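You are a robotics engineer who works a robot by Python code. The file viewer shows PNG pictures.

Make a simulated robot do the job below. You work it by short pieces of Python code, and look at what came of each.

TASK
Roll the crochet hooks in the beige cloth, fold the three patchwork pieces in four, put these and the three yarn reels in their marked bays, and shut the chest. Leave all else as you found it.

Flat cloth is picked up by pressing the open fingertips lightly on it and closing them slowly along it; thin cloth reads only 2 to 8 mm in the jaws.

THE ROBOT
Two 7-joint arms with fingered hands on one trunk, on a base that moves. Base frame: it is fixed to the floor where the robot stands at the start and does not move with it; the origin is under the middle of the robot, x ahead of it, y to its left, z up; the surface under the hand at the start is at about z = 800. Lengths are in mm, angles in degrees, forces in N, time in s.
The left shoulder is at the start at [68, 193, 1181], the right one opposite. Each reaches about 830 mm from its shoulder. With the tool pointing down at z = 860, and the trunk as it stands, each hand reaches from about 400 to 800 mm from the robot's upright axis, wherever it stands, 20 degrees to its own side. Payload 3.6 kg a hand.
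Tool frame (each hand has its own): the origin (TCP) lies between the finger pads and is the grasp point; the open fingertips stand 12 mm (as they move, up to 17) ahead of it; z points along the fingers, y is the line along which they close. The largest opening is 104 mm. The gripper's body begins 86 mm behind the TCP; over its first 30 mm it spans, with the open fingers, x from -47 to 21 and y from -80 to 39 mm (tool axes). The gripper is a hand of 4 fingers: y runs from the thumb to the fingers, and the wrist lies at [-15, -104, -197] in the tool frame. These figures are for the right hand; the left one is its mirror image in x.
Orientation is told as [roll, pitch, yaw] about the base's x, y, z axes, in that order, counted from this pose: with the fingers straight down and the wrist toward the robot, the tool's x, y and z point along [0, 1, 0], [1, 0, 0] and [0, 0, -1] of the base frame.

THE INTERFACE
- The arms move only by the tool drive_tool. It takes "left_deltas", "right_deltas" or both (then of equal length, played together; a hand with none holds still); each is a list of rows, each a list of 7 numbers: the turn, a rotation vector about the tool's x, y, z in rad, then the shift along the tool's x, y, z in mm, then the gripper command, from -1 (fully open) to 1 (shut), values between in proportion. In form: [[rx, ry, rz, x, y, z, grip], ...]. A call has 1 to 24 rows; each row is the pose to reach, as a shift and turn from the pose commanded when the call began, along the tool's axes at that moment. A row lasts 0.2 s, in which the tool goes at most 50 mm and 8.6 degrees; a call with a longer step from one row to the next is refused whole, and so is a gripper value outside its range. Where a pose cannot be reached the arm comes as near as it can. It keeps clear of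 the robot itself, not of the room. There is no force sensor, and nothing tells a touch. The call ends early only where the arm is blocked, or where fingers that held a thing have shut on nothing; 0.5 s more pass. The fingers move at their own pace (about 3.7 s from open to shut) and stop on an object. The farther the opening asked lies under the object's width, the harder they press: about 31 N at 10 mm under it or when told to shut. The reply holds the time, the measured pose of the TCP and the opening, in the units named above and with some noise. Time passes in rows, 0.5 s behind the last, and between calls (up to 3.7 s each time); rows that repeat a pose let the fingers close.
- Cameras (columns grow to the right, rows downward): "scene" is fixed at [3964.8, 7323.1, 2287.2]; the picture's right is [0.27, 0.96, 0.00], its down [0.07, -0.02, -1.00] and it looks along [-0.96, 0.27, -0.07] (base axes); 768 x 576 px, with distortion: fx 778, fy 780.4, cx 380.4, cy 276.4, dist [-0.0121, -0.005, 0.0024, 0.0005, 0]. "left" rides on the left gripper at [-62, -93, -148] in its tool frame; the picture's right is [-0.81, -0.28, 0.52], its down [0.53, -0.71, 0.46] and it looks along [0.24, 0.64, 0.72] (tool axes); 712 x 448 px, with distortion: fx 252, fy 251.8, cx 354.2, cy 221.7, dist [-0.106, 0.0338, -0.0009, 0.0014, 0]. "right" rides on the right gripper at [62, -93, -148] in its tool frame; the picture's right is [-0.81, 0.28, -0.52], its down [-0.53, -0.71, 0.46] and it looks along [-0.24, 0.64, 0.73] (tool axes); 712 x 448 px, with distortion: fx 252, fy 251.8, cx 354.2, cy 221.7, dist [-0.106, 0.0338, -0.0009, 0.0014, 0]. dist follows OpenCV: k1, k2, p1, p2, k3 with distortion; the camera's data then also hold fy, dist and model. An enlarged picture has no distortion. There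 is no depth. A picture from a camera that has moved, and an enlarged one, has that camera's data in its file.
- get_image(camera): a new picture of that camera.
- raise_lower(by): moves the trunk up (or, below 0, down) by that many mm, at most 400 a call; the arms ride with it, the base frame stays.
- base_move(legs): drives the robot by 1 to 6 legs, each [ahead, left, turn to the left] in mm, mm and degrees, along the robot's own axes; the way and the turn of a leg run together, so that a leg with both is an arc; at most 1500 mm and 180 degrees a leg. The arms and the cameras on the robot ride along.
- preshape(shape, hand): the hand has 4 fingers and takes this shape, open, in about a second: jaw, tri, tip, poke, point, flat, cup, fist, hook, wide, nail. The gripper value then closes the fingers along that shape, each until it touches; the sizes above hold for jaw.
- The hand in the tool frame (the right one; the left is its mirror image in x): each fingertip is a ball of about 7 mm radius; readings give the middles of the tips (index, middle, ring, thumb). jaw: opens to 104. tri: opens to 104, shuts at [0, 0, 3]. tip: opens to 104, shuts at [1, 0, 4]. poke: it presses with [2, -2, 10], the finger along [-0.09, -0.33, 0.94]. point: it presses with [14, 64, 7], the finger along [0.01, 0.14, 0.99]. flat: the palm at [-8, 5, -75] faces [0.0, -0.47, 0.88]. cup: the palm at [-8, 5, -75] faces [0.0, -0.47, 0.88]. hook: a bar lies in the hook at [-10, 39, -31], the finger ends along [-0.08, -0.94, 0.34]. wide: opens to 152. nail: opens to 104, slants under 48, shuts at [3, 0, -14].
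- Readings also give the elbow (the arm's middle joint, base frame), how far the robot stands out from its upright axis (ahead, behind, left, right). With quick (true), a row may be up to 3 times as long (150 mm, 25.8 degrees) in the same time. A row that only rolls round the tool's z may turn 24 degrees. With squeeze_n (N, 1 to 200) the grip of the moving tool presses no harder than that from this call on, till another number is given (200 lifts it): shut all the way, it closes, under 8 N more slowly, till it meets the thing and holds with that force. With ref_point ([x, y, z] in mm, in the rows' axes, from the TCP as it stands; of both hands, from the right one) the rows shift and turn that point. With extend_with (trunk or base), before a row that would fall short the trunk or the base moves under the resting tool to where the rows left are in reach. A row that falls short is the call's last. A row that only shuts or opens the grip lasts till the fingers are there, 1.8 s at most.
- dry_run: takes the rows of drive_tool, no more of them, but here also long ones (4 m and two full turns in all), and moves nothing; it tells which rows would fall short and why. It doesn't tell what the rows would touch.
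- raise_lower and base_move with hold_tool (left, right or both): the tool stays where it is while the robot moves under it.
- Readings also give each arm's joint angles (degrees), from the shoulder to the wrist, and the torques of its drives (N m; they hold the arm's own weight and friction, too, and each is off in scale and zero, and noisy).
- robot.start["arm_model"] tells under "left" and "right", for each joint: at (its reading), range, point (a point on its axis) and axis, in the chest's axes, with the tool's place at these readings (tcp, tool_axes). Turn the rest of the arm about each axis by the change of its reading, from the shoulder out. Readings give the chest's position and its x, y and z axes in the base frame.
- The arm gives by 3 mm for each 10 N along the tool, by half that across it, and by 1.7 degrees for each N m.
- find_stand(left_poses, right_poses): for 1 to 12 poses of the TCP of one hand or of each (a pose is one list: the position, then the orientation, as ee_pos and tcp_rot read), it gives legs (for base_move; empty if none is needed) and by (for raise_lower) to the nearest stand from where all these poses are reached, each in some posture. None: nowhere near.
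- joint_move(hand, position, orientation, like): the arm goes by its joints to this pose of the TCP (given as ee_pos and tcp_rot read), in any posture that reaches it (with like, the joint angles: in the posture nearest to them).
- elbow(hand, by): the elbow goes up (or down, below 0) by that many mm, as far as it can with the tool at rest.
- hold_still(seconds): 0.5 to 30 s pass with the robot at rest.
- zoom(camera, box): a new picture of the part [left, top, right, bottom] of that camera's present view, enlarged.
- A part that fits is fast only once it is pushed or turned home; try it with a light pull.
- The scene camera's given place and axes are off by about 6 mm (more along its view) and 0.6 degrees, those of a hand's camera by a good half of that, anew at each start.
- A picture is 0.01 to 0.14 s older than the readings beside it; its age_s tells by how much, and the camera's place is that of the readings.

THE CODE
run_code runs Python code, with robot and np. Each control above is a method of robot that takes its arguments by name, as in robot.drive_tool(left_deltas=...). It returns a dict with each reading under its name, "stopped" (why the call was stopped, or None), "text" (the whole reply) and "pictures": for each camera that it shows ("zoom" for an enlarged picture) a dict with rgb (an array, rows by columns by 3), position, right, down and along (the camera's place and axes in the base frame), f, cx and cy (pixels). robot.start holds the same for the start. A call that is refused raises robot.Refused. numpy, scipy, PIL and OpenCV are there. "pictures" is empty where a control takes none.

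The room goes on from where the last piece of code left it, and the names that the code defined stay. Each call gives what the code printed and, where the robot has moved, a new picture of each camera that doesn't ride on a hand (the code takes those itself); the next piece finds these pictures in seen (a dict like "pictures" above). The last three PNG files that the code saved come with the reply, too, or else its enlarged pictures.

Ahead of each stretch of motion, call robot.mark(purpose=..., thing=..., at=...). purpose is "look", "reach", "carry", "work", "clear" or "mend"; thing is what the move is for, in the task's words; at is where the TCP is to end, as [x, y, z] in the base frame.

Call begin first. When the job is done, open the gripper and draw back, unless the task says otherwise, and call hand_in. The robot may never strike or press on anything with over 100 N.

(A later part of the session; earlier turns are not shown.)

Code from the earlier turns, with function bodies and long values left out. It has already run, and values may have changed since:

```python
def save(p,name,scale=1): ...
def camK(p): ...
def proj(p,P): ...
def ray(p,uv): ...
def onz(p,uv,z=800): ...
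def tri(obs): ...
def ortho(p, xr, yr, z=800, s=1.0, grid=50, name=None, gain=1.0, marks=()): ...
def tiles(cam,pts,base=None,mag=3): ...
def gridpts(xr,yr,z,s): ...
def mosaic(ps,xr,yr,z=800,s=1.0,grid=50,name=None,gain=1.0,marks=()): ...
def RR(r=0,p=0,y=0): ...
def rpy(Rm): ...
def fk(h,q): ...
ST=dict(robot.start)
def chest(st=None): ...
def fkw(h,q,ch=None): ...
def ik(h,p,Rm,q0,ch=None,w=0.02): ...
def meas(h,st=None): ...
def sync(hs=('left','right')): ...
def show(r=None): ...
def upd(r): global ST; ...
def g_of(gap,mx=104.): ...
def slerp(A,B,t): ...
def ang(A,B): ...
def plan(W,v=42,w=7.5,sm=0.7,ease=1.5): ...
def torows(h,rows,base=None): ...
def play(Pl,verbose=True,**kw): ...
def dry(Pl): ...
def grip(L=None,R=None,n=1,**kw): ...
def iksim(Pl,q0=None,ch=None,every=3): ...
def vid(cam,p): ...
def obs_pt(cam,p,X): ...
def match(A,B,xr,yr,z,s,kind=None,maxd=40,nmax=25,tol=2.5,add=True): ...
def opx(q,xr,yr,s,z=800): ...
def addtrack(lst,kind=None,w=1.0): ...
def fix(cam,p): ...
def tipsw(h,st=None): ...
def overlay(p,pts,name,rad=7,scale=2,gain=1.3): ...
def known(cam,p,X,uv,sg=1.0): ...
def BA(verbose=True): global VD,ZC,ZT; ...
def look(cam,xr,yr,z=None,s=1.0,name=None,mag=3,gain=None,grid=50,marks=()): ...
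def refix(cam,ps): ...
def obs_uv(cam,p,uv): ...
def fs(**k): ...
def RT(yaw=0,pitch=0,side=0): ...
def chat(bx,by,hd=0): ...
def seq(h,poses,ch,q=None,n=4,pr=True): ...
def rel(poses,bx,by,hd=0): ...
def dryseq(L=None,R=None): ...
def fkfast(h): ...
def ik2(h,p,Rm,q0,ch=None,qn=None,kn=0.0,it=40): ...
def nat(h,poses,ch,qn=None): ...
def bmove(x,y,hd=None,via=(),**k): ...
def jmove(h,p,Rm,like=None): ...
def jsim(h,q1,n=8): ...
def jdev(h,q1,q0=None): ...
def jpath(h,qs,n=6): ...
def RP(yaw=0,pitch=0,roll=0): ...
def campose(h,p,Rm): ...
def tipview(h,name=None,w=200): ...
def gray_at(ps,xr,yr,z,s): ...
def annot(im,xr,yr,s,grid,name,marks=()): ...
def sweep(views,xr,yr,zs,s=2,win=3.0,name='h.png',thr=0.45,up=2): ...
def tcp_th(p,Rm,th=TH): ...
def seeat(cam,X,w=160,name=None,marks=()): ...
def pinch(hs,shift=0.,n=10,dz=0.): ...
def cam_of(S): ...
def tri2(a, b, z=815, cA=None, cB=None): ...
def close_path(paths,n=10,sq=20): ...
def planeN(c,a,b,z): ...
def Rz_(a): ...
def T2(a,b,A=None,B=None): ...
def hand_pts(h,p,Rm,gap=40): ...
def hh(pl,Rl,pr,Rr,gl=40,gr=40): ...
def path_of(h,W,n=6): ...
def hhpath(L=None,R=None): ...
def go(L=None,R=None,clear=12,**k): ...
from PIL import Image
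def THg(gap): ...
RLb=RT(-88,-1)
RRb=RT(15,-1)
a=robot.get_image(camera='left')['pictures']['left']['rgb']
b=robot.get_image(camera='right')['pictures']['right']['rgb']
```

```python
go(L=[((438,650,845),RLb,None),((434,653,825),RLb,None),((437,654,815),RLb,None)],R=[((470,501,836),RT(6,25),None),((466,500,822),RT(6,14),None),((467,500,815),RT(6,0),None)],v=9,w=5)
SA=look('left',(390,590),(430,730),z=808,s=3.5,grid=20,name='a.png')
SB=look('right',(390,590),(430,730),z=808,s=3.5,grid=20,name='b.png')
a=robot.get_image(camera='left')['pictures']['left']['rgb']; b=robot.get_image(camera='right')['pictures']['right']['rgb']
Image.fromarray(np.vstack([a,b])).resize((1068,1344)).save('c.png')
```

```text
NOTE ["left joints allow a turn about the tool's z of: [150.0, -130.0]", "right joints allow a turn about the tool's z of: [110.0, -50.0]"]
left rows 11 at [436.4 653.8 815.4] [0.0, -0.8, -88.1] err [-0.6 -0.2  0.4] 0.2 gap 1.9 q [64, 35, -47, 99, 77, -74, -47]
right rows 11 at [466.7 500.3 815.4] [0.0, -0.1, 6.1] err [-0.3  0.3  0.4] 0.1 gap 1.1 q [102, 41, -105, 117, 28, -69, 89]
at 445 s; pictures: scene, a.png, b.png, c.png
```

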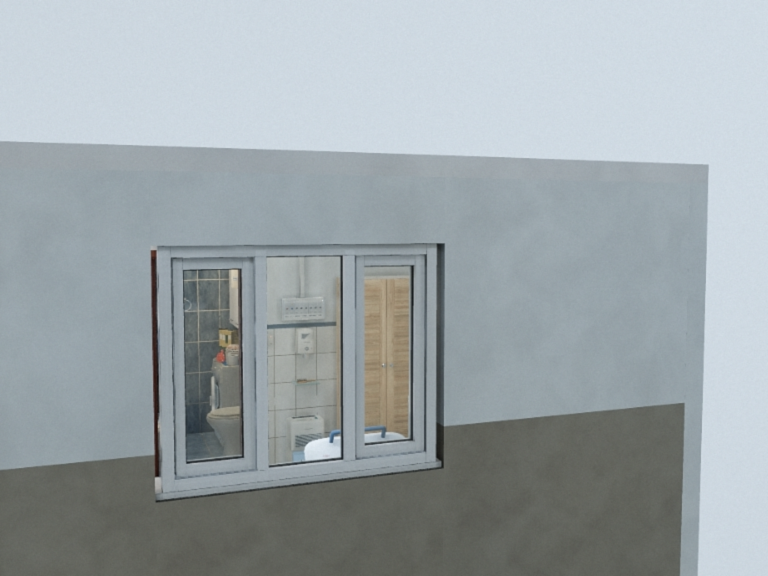

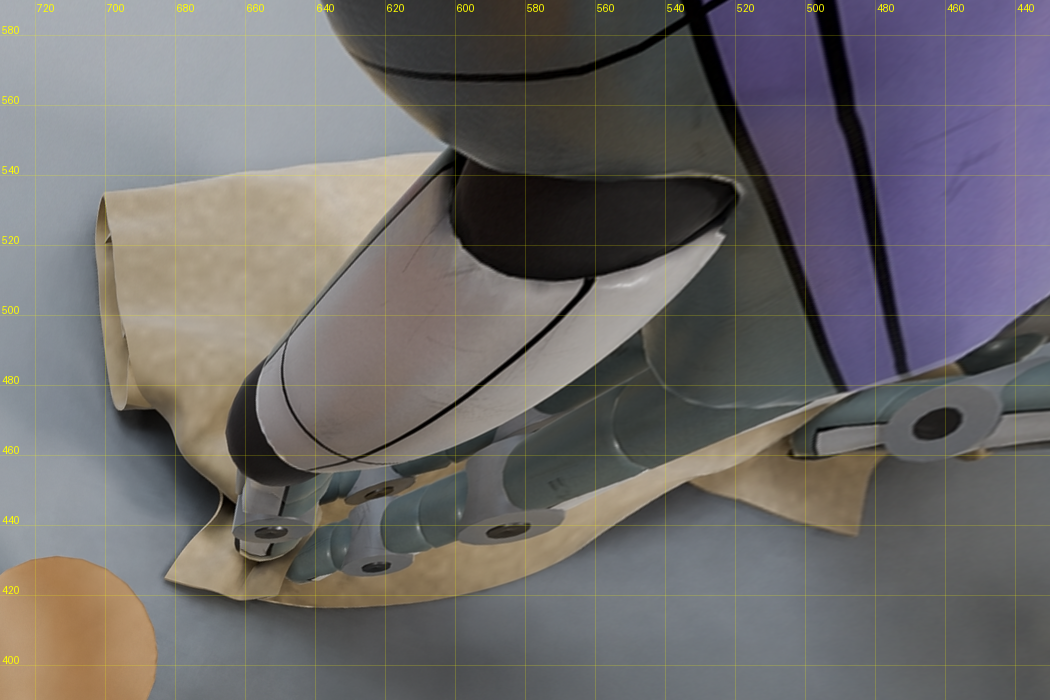

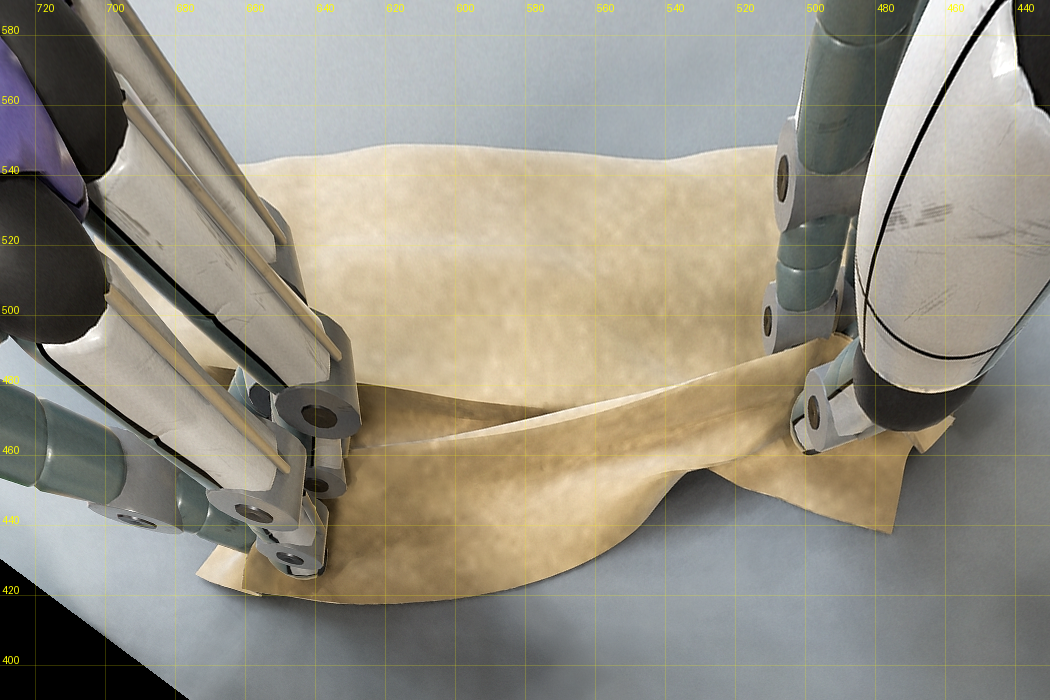

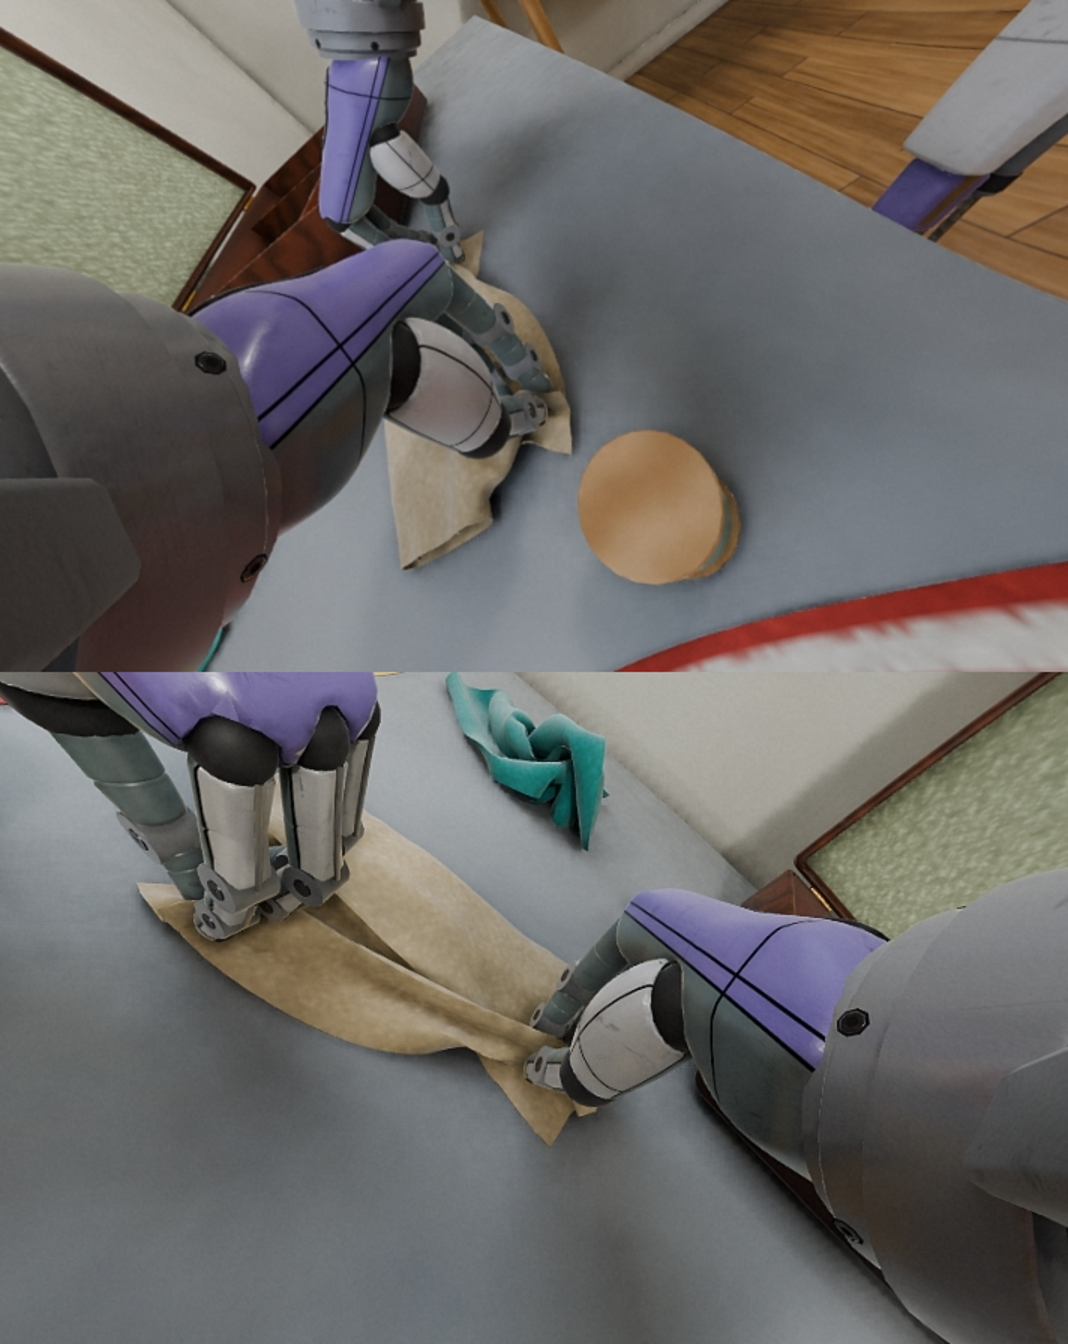

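```python
go(L=[((437,654,809.6),RLb,None)],R=[((467,500,809.6),RT(6,-2),None)],v=4,ease=0.5)
gl=g_of(30); gr=g_of(38)
Pl={'left':[],'right':[]}
n=8
for k in range(1,n+1):
    f=k/n
    Pl['left'].append((np.array([437-2*f,654+8*f,809.6]),RLb,1+(gl-1)*min(1,0.1+f)))
    Pl['right'].append((np.array([467-20*f,500-12*f,809.6]),RT(6,-2),1+(gr-1)*min(1,0.1+f)))
play(Pl)
SA=look('left',(390,590),(430,730),z=808,s=3.5,grid=20,name='a.png')
SB=look('right',(390,590),(430,730),z=808,s=3.5,grid=20,name='b.png')
a=robot.get_image(camera='left')['pictures']['left']['rgb']; b=robot.get_image(camera='right')['pictures']['right']['rgb']
Image.fromarray(np.vstack([a,b])).resize((1068,1344)).save('c.png')
```

```text
NOTE ["left joints allow a turn about the tool's z of: [150.0, -130.0]", "right joints allow a turn about the tool's z of: [100.0, -60.0]"]
left rows 2 at [436.6 653.6 811.8] [0.1, -0.9, -88.0] err [-0.4 -0.4  2.2] 0.1 gap 1.9 q [64, 35, -47, 98, 77, -73, -47]
right rows 2 at [467.2 500.5 812.3] [0.1, -2.0, 5.7] err [0.2 0.5 2.7] 0.3 gap 0.8 q [101, 42, -105, 118, 25, -69, 90]
NOTE ["left joints allow a turn about the tool's z of: [150.0, -150.0]", "right joints allow a turn about the tool's z of: [100.0, -60.0]"]
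left rows 8 at [434.7 662.1 810.7] [0.1, -0.8, -88.0] err [-0.3  0.1  1.1] 0.2 gap 26.7 q [64, 36, -46, 99, 78, -73, -48]
right rows 8 at [446.9 488.8 813. ] [0.2, -1.7, 5.7] err [-0.1  0.8  3.4] 0.5 gap 39.4 q [100, 45, -105, 122, 23, -70, 91]
at 449 s; pictures: scene, a.png, b.png, c.png
```

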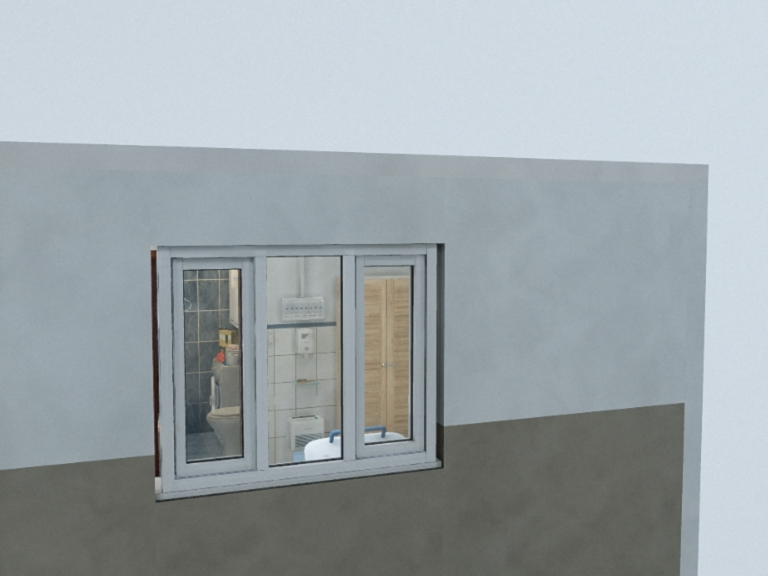

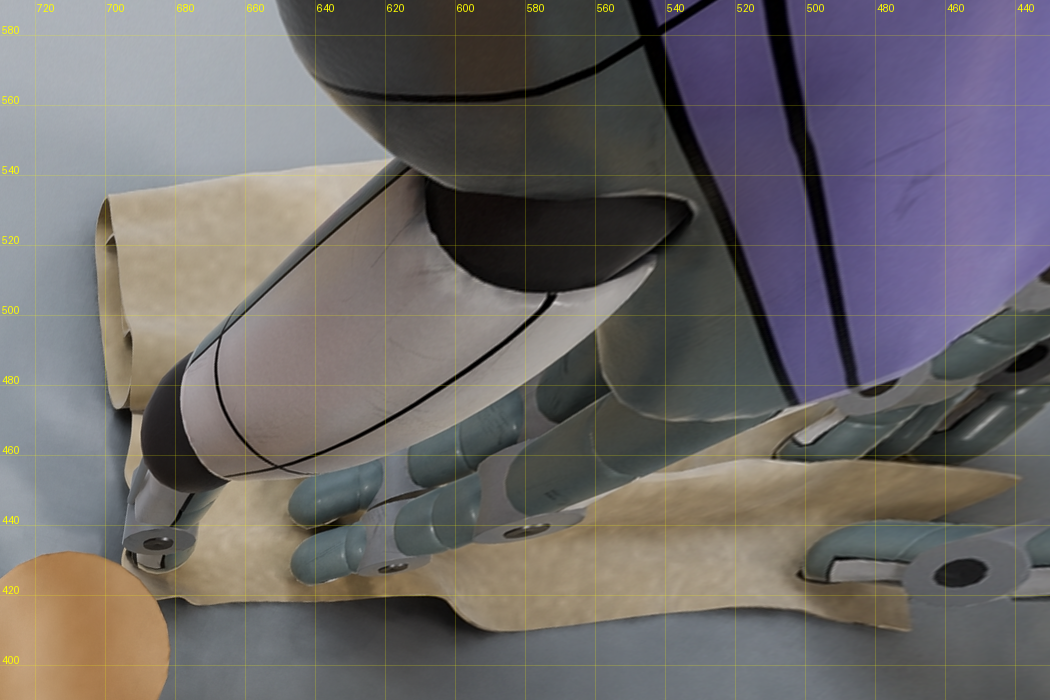

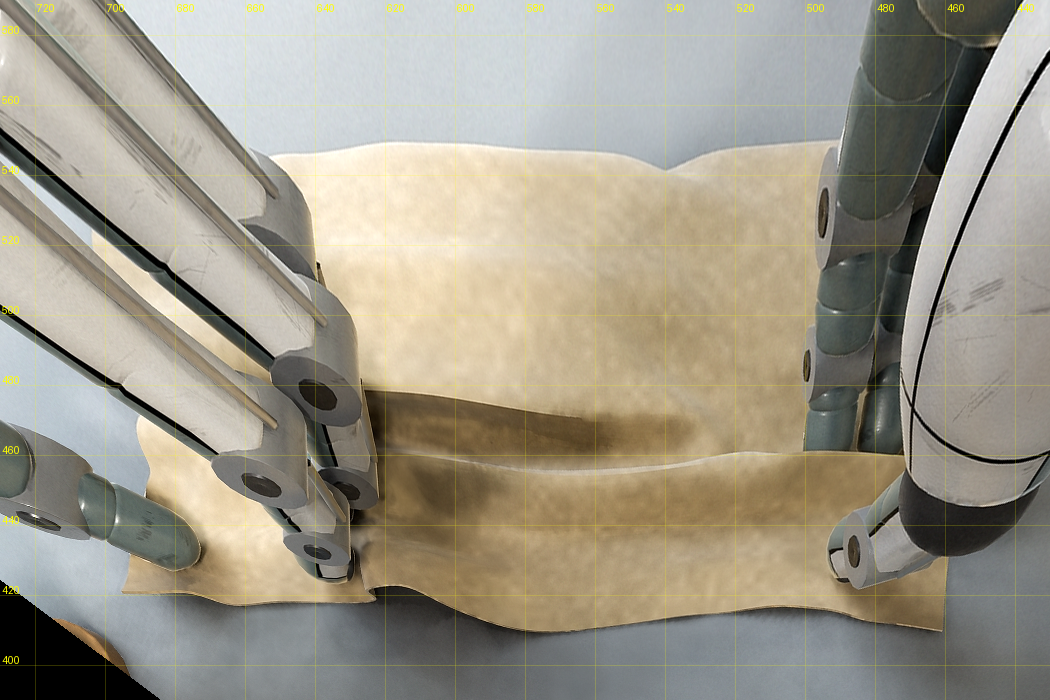

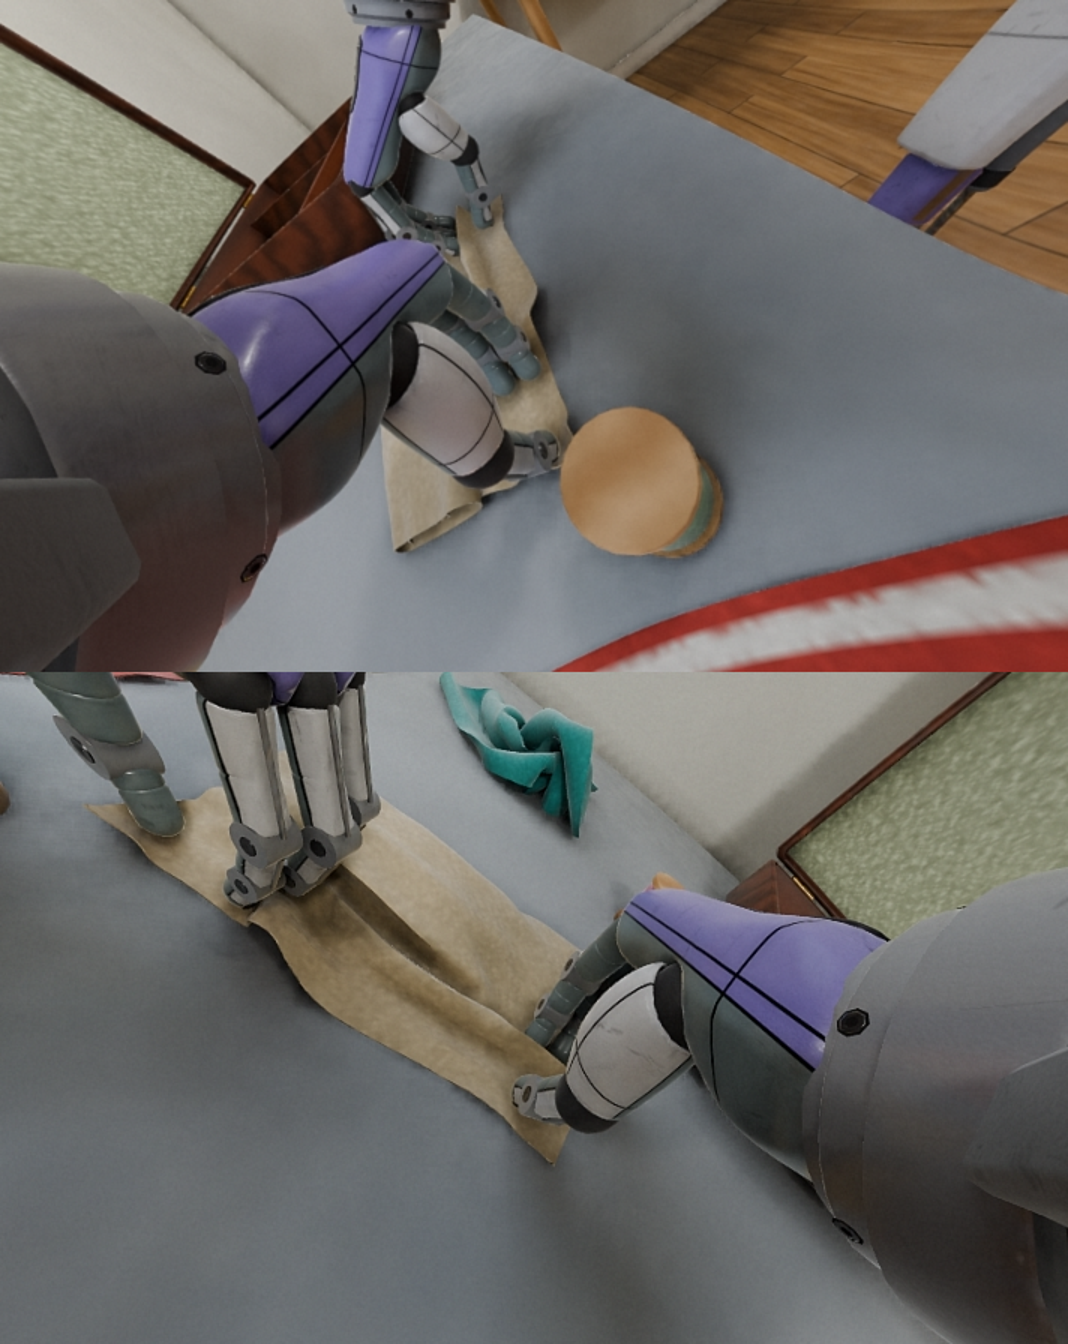

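```python
TH=THg(39)
Ra=RT(6,-14)
th0=np.array([420.,486,807.3])
go(L=[((427,663,809.6),RLb,None)],R=[(tcp_th(th0+[-6,-1,0],RT(6,-9),TH),RT(6,-9),None),(tcp_th(th0+[-24,-3,0],Ra,TH),Ra,None)],v=5,w=3,ease=0.5)
robot.mark(purpose='reach',thing='roll of crochet hooks',at=[505,682,850])
g4=g_of(72)
go(L=[((432,662,850),RLb,None),((470,670,885),RT(-45,0),g4),((503,682,868),RT(5,-1),g4)],R=[((428,484,845),RT(6,-10),None),((470,478,872),RT(6,-5),g4),((520,474,868),RT(5,-1),g4)],v=22,w=7.5)
SA=look('left',(380,580),(430,730),z=812,s=3.5,grid=20,name='a.png')
SB=look('right',(380,580),(430,730),z=812,s=3.5,grid=20,name='b.png')
H=sweep([SA,SB],(380,580),(440,720),np.arange(796,840,1.0),s=2,win=3.0)
```

```text
NOTE ["left joints allow a turn about the tool's z of: [150.0, -150.0]", "right joints allow a turn about the tool's z of: [50.0, -80.0]"]
left rows 3 at [427.6 662.  812.5] [0.3, -0.7, -88.1] err [ 0.6 -1.   2.9] 0.4 gap 31.1 q [63, 37, -46, 101, 77, -73, -47]
right rows 3 at [421.1 485.4 817.4] [0.1, -14.1, 6.1] err [-0.2 -0.3  0.7] 0.2 gap 20.0 q [93, 48, -109, 131, 0, -78, 100]
NOTE ["left joints allow a turn about the tool's z of: [220.0, -30.0]", "right joints allow a turn about the tool's z of: [120.0, -40.0]"]
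left rows 16 at [502.6 682.3 868. ] [0.0, -0.9, 5.0] err [-0.4  0.3  0. ] 0.1 gap 71.0 q [62, 26, -43, 114, 14, -95, 51]
right rows 16 at [520.3 474.5 868.7] [-0.1, -1.2, 5.2] err [0.3 0.5 0.7] 0.3 gap 72.9 q [110, 44, -102, 113, 39, -65, 80]
at 454 s; pictures: scene, a.png, b.png, h.png
```

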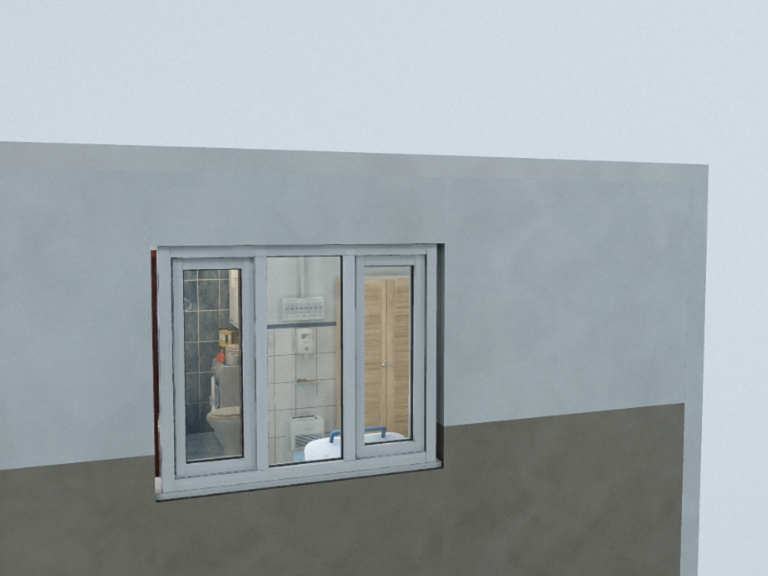

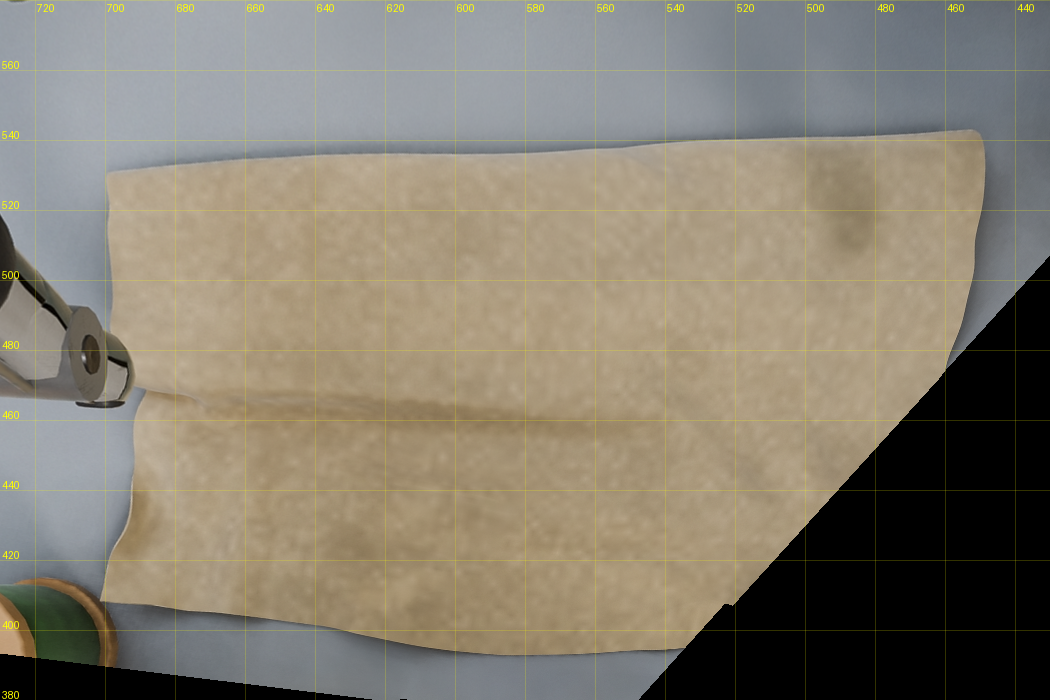

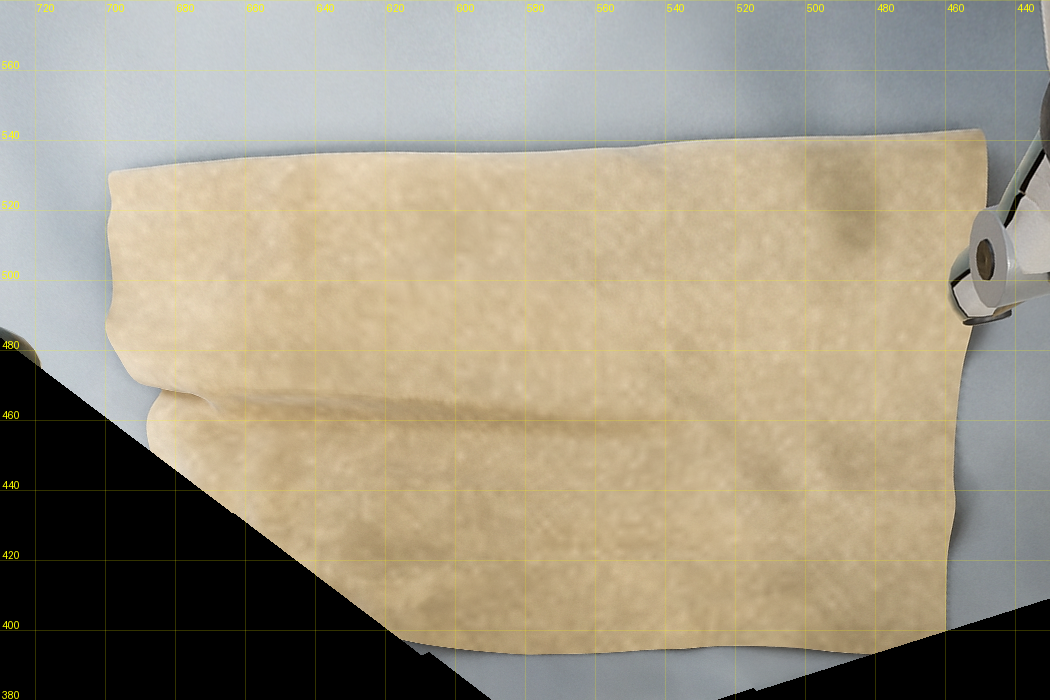

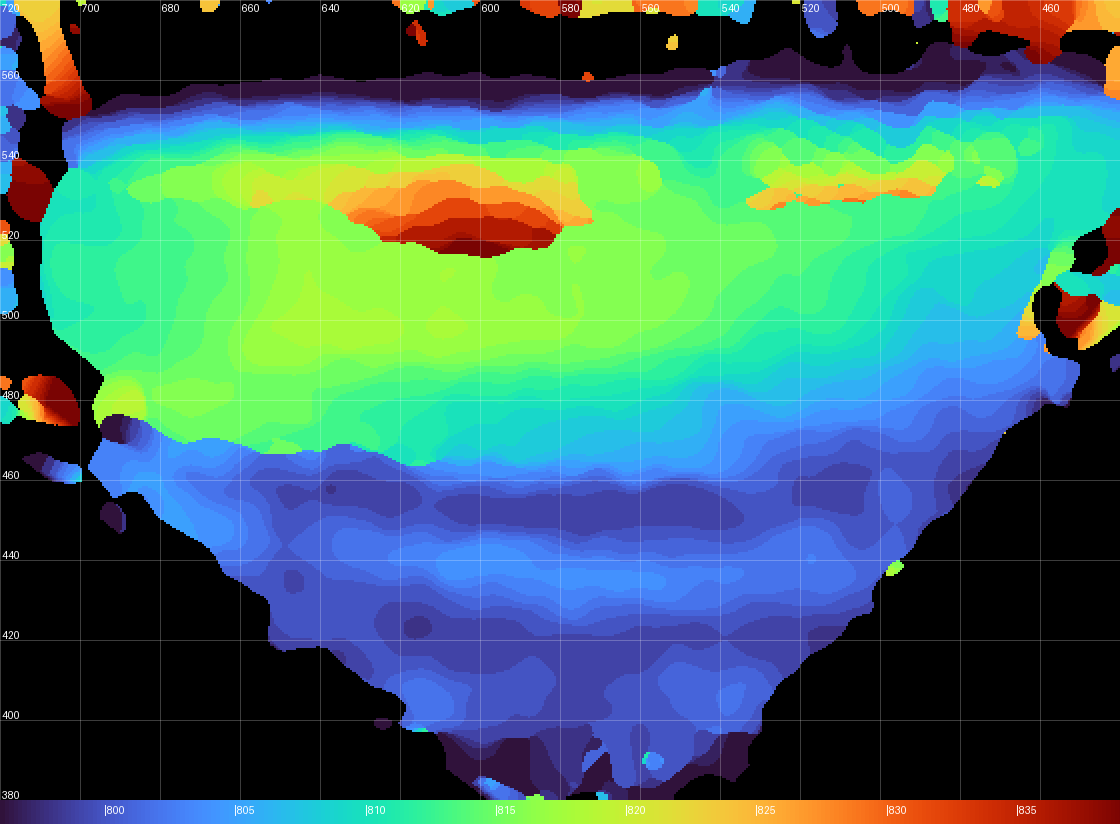

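```python
RL=RT(4,-1); RRr=RT(4,-1)
go(L=[((501,682,835),RL,None),((501,682,810.3),RL,None)],R=[((515,474,835),RRr,None),((515,474,810.3),RRr,None)],v=14)
close_path({'left':((501,679,810.3),None),'right':((513,477,810.3),None)},n=12,sq=25)
SA=look('left',(380,580),(430,730),z=812,s=3.5,grid=20,name='a.png')
SB=look('right',(380,580),(430,730),z=812,s=3.5,grid=20,name='b.png')
a=robot.get_image(camera='left')['pictures']['left']['rgb']; b=robot.get_image(camera='right')['pictures']['right']['rgb']
Image.fromarray(np.vstack([a,b])).resize((1068,1344)).save('c.png')
```

```text
NOTE ["left joints allow a turn about the tool's z of: [210.0, -80.0]", "right joints allow a turn about the tool's z of: [130.0, -40.0]"]
left rows 6 at [501.  681.8 811.7] [0.0, -0.8, 3.8] err [ 0.  -0.2  1.4] 0.3 gap 71.0 q [56, 26, -45, 109, 10, -86, 51]
right rows 6 at [515.1 474.4 812.2] [0.1, -0.7, 4.2] err [0.1 0.4 1.9] 0.4 gap 72.9 q [103, 42, -104, 108, 32, -61, 84]
left [500.7, 678.9, 811.1] gap 10.5 [[-5.2, 13.1, 3.0], [9.7, 11.9, 3.4], [28.5, 10.0, 1.4], [-1.9, -1.4, 0.0]]
right [513.5, 476.6, 812.0] gap 8.1 [[7.4, 11.5, 3.6], [-11.2, 9.6, 3.1], [-28.0, 6.3, 0.3], [1.9, -1.9, -1.5]]
at 464 s; pictures: scene, a.png, b.png, c.png
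```

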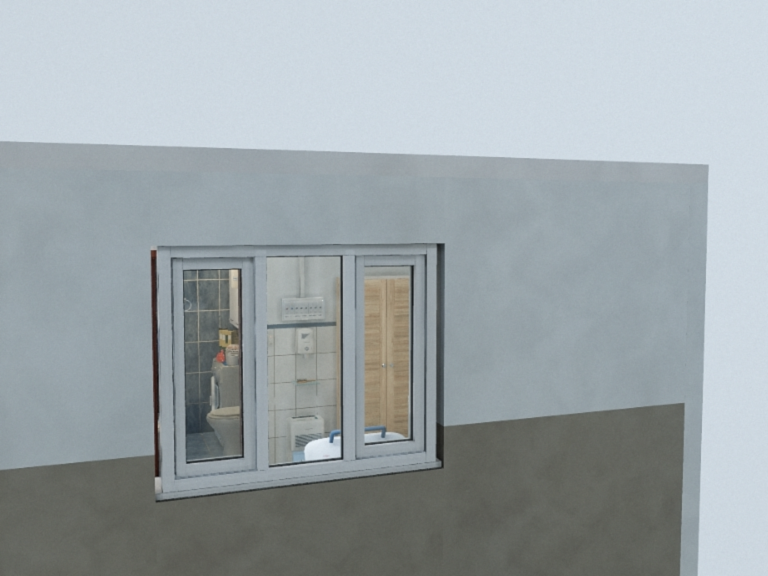

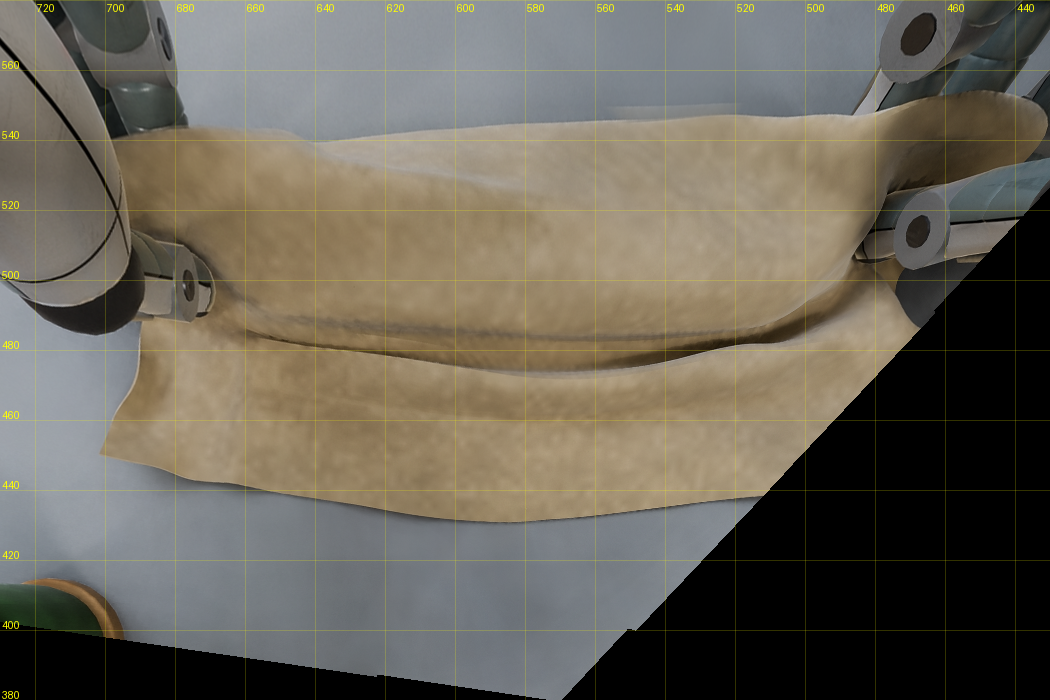

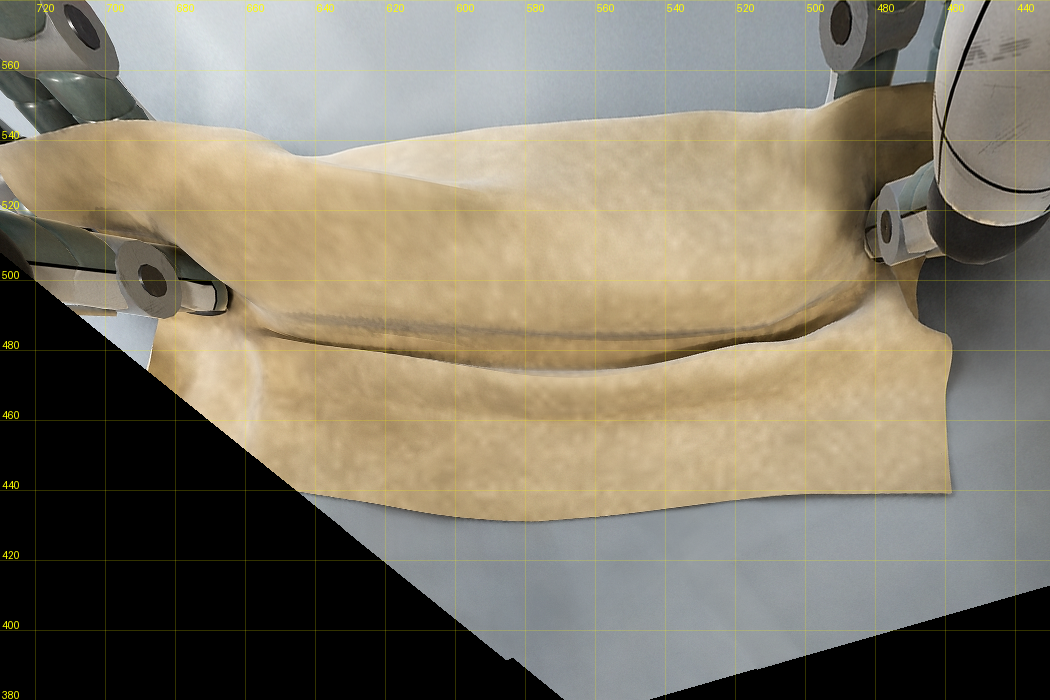

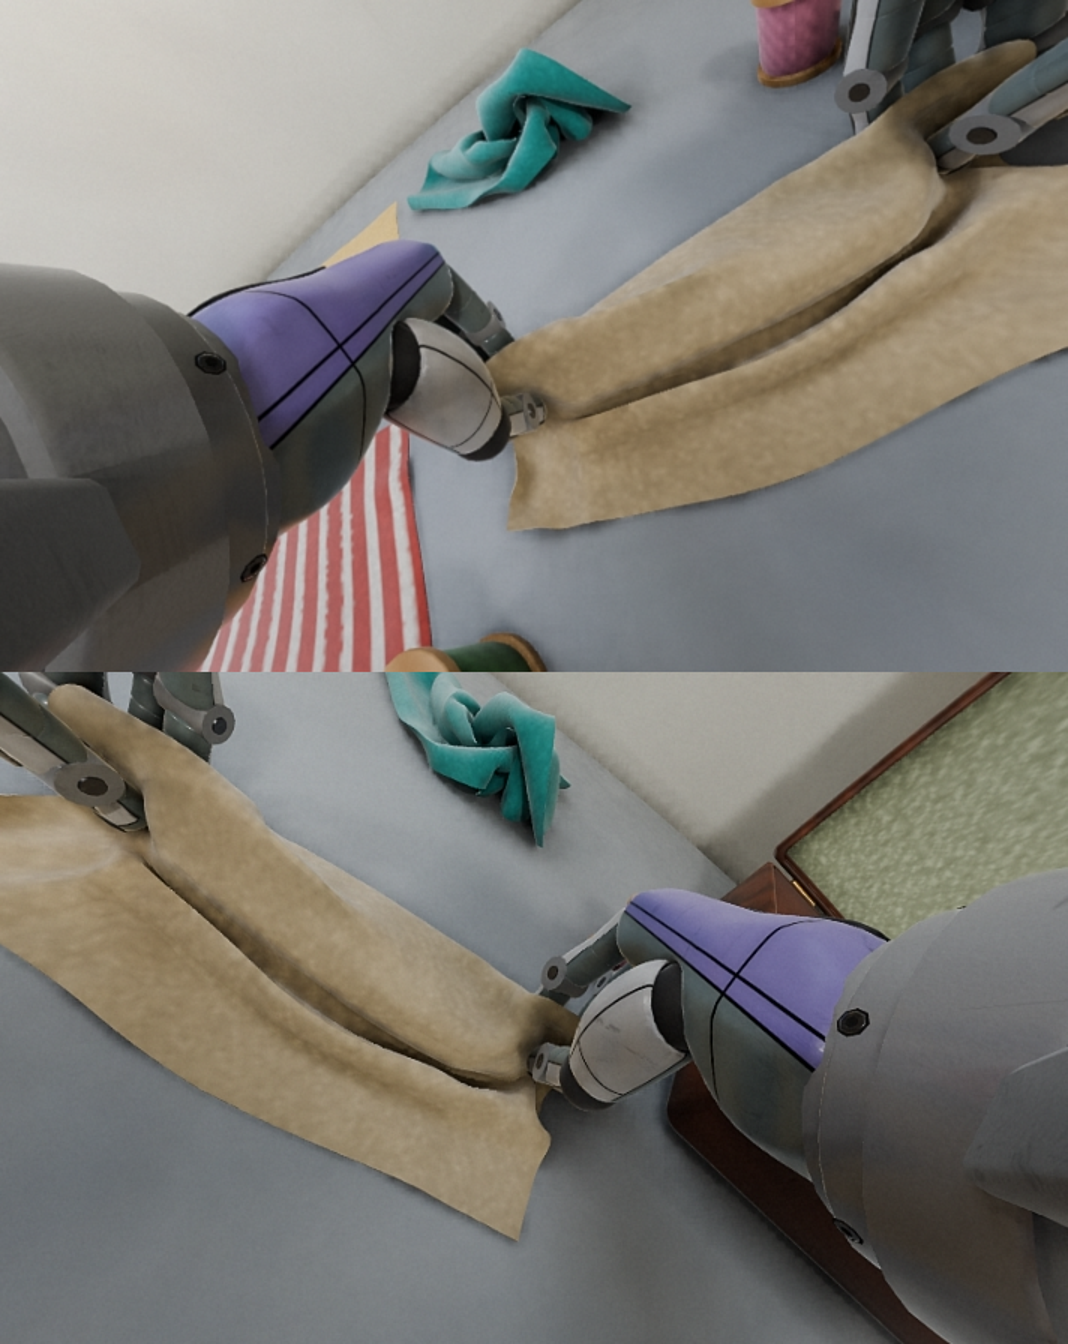

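```python
robot.mark(purpose='work',thing='roll of crochet hooks',at=[470,679,815])
go(L=[((505,679,835),RL,None),((525,679,885),RL,None)],R=[((517,477,835),RRr,None),((537,477,885),RRr,None)],v=9)
a=robot.get_image(camera='left')['pictures']['left']['rgb']; b=robot.get_image(camera='right')['pictures']['right']['rgb']
Image.fromarray(np.vstack([a,b])).resize((1424,1792)).save('c.png')
print(ST['left_finger_gap'],ST['right_finger_gap'])
```

```text
NOTE ["left joints allow a turn about the tool's z of: [210.0, -30.0]", "right joints allow a turn about the tool's z of: [130.0, -200.0]"]
left rows 11 at [524.4 678.4 884.9] [0.1, -0.9, 3.8] err [-0.6 -0.6 -0.1] 0.2 gap 7.8 q [65, 24, -42, 110, 16, -95, 48]
right rows 11 at [536.6 476.9 885.1] [-0.1, -1.1, 3.8] err [-0.4 -0.1  0.1] 0.2 gap 2.4 q [111, 43, -100, 110, 42, -66, 78]
7.8 2.4
at 468 s; pictures: scene, c.png
```

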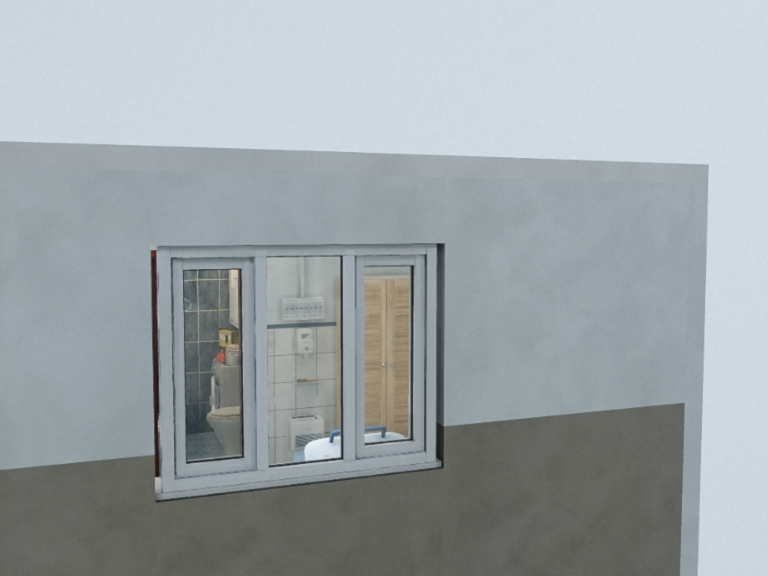

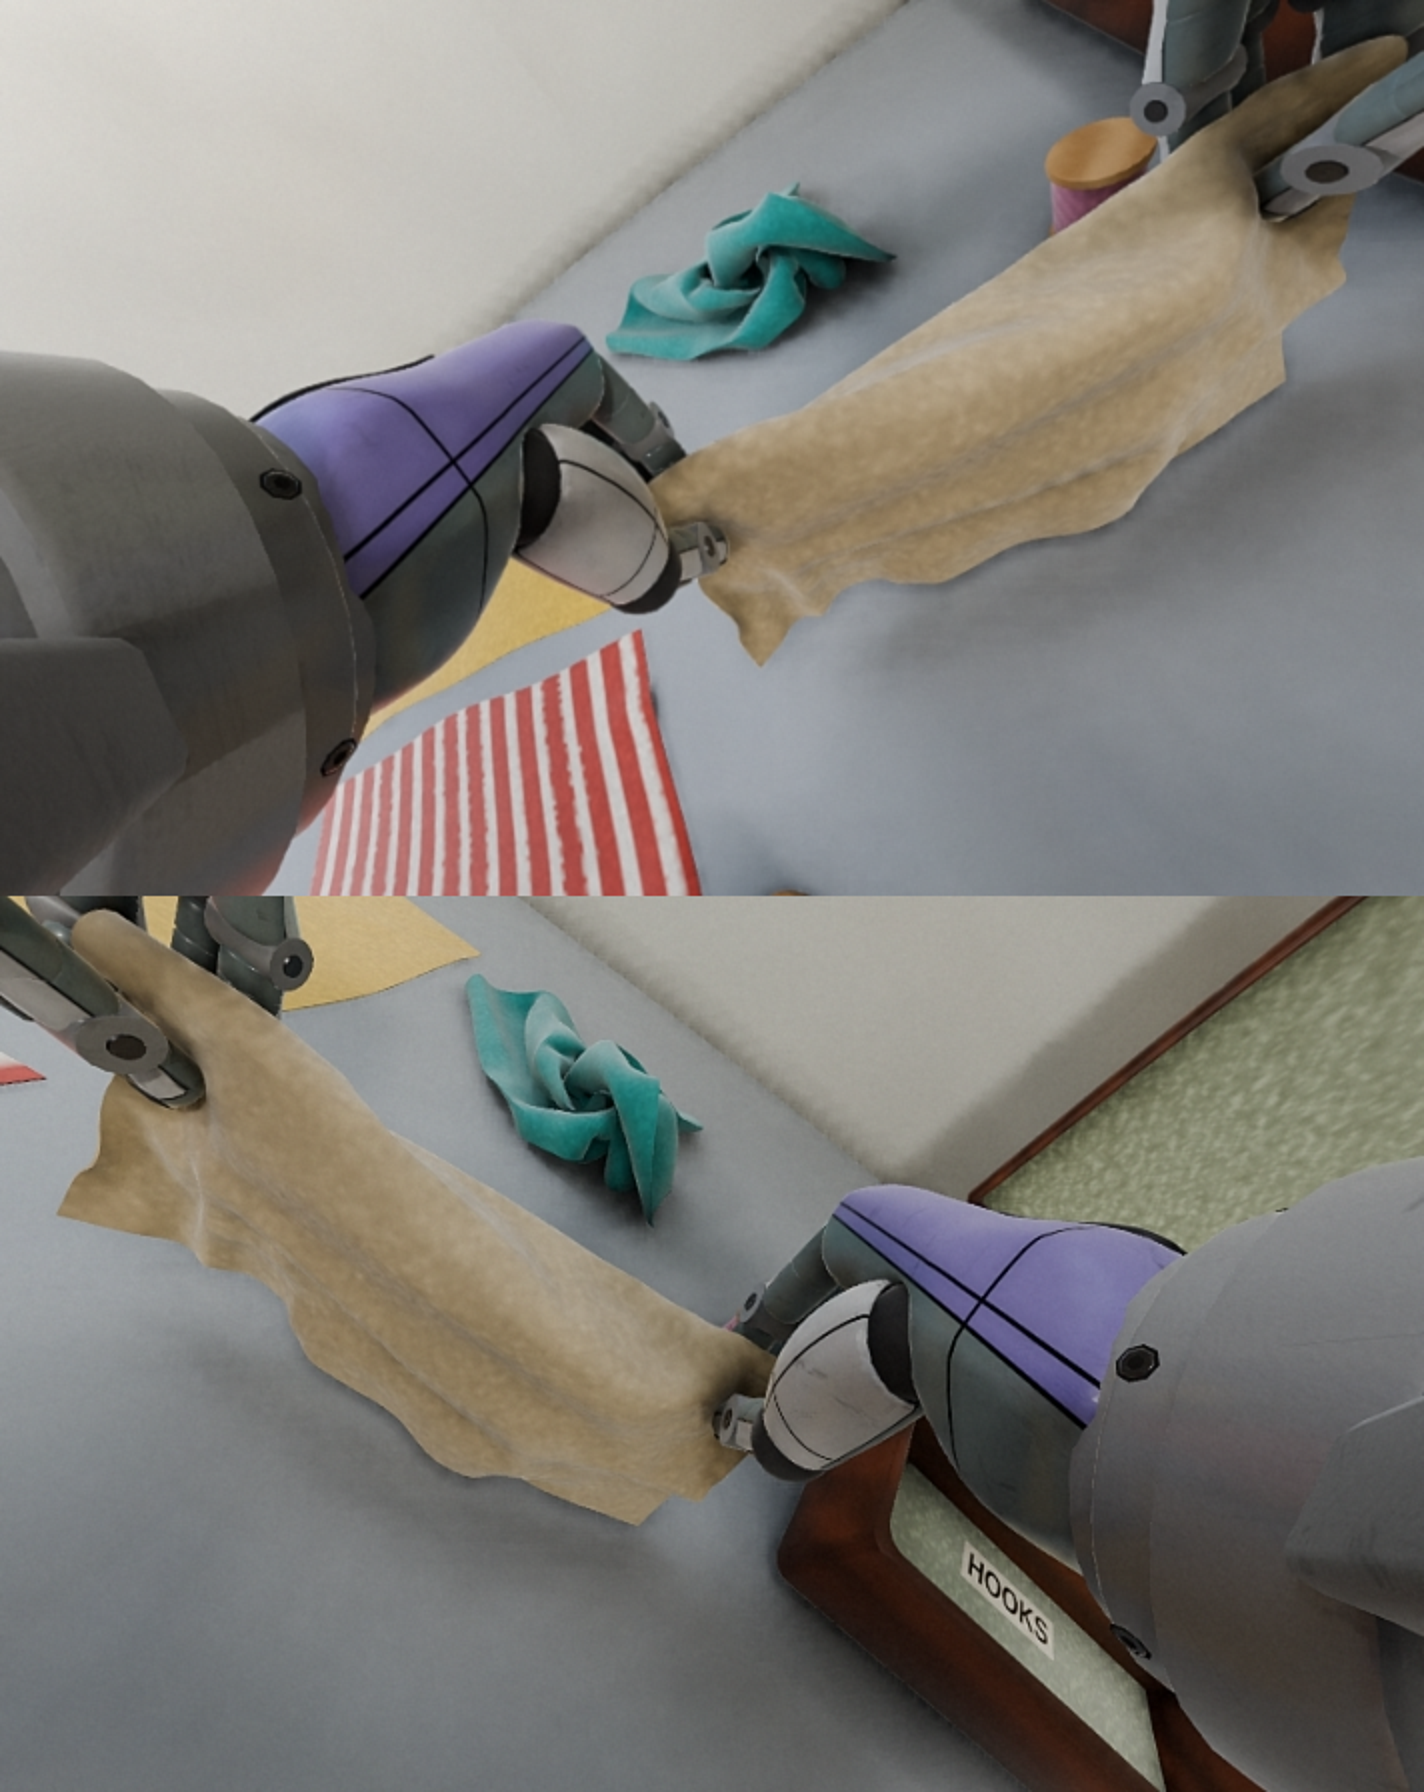

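```python
ZA=seeat('left',np.array([530,500,850]),w=200,name='a.png')
go(L=[((560,679,898),RL,None),((545,679,888),RL,None),((510,679,862),RL,None)],R=[((572,477,898),RRr,None),((557,477,888),RRr,None),((522,477,862),RRr,None)],v=10,sm=0.5)
a=robot.get_image(camera='left')['pictures']['left']['rgb']; b=robot.get_image(camera='right')['pictures']['right']['rgb']
Image.fromarray(np.vstack([a,b])).resize((1424,1792)).save('c.png')
```

```text
NOTE ["left joints allow a turn about the tool's z of: [220.0, -40.0]", "right joints allow a turn about the tool's z of: [120.0, -40.0]"]
left rows 12 at [509.9 678.5 861.7] [0.1, -0.9, 3.8] err [-0.1 -0.5 -0.3] 0.2 gap 7.8 q [61, 25, -43, 112, 14, -93, 49]
right rows 12 at [522.1 476.9 862.4] [-0.1, -1.1, 3.7] err [ 0.1 -0.1  0.4] 0.3 gap 2.4 q [108, 43, -101, 112, 38, -66, 81]
at 471 s; pictures: scene, a.png, c.png
```

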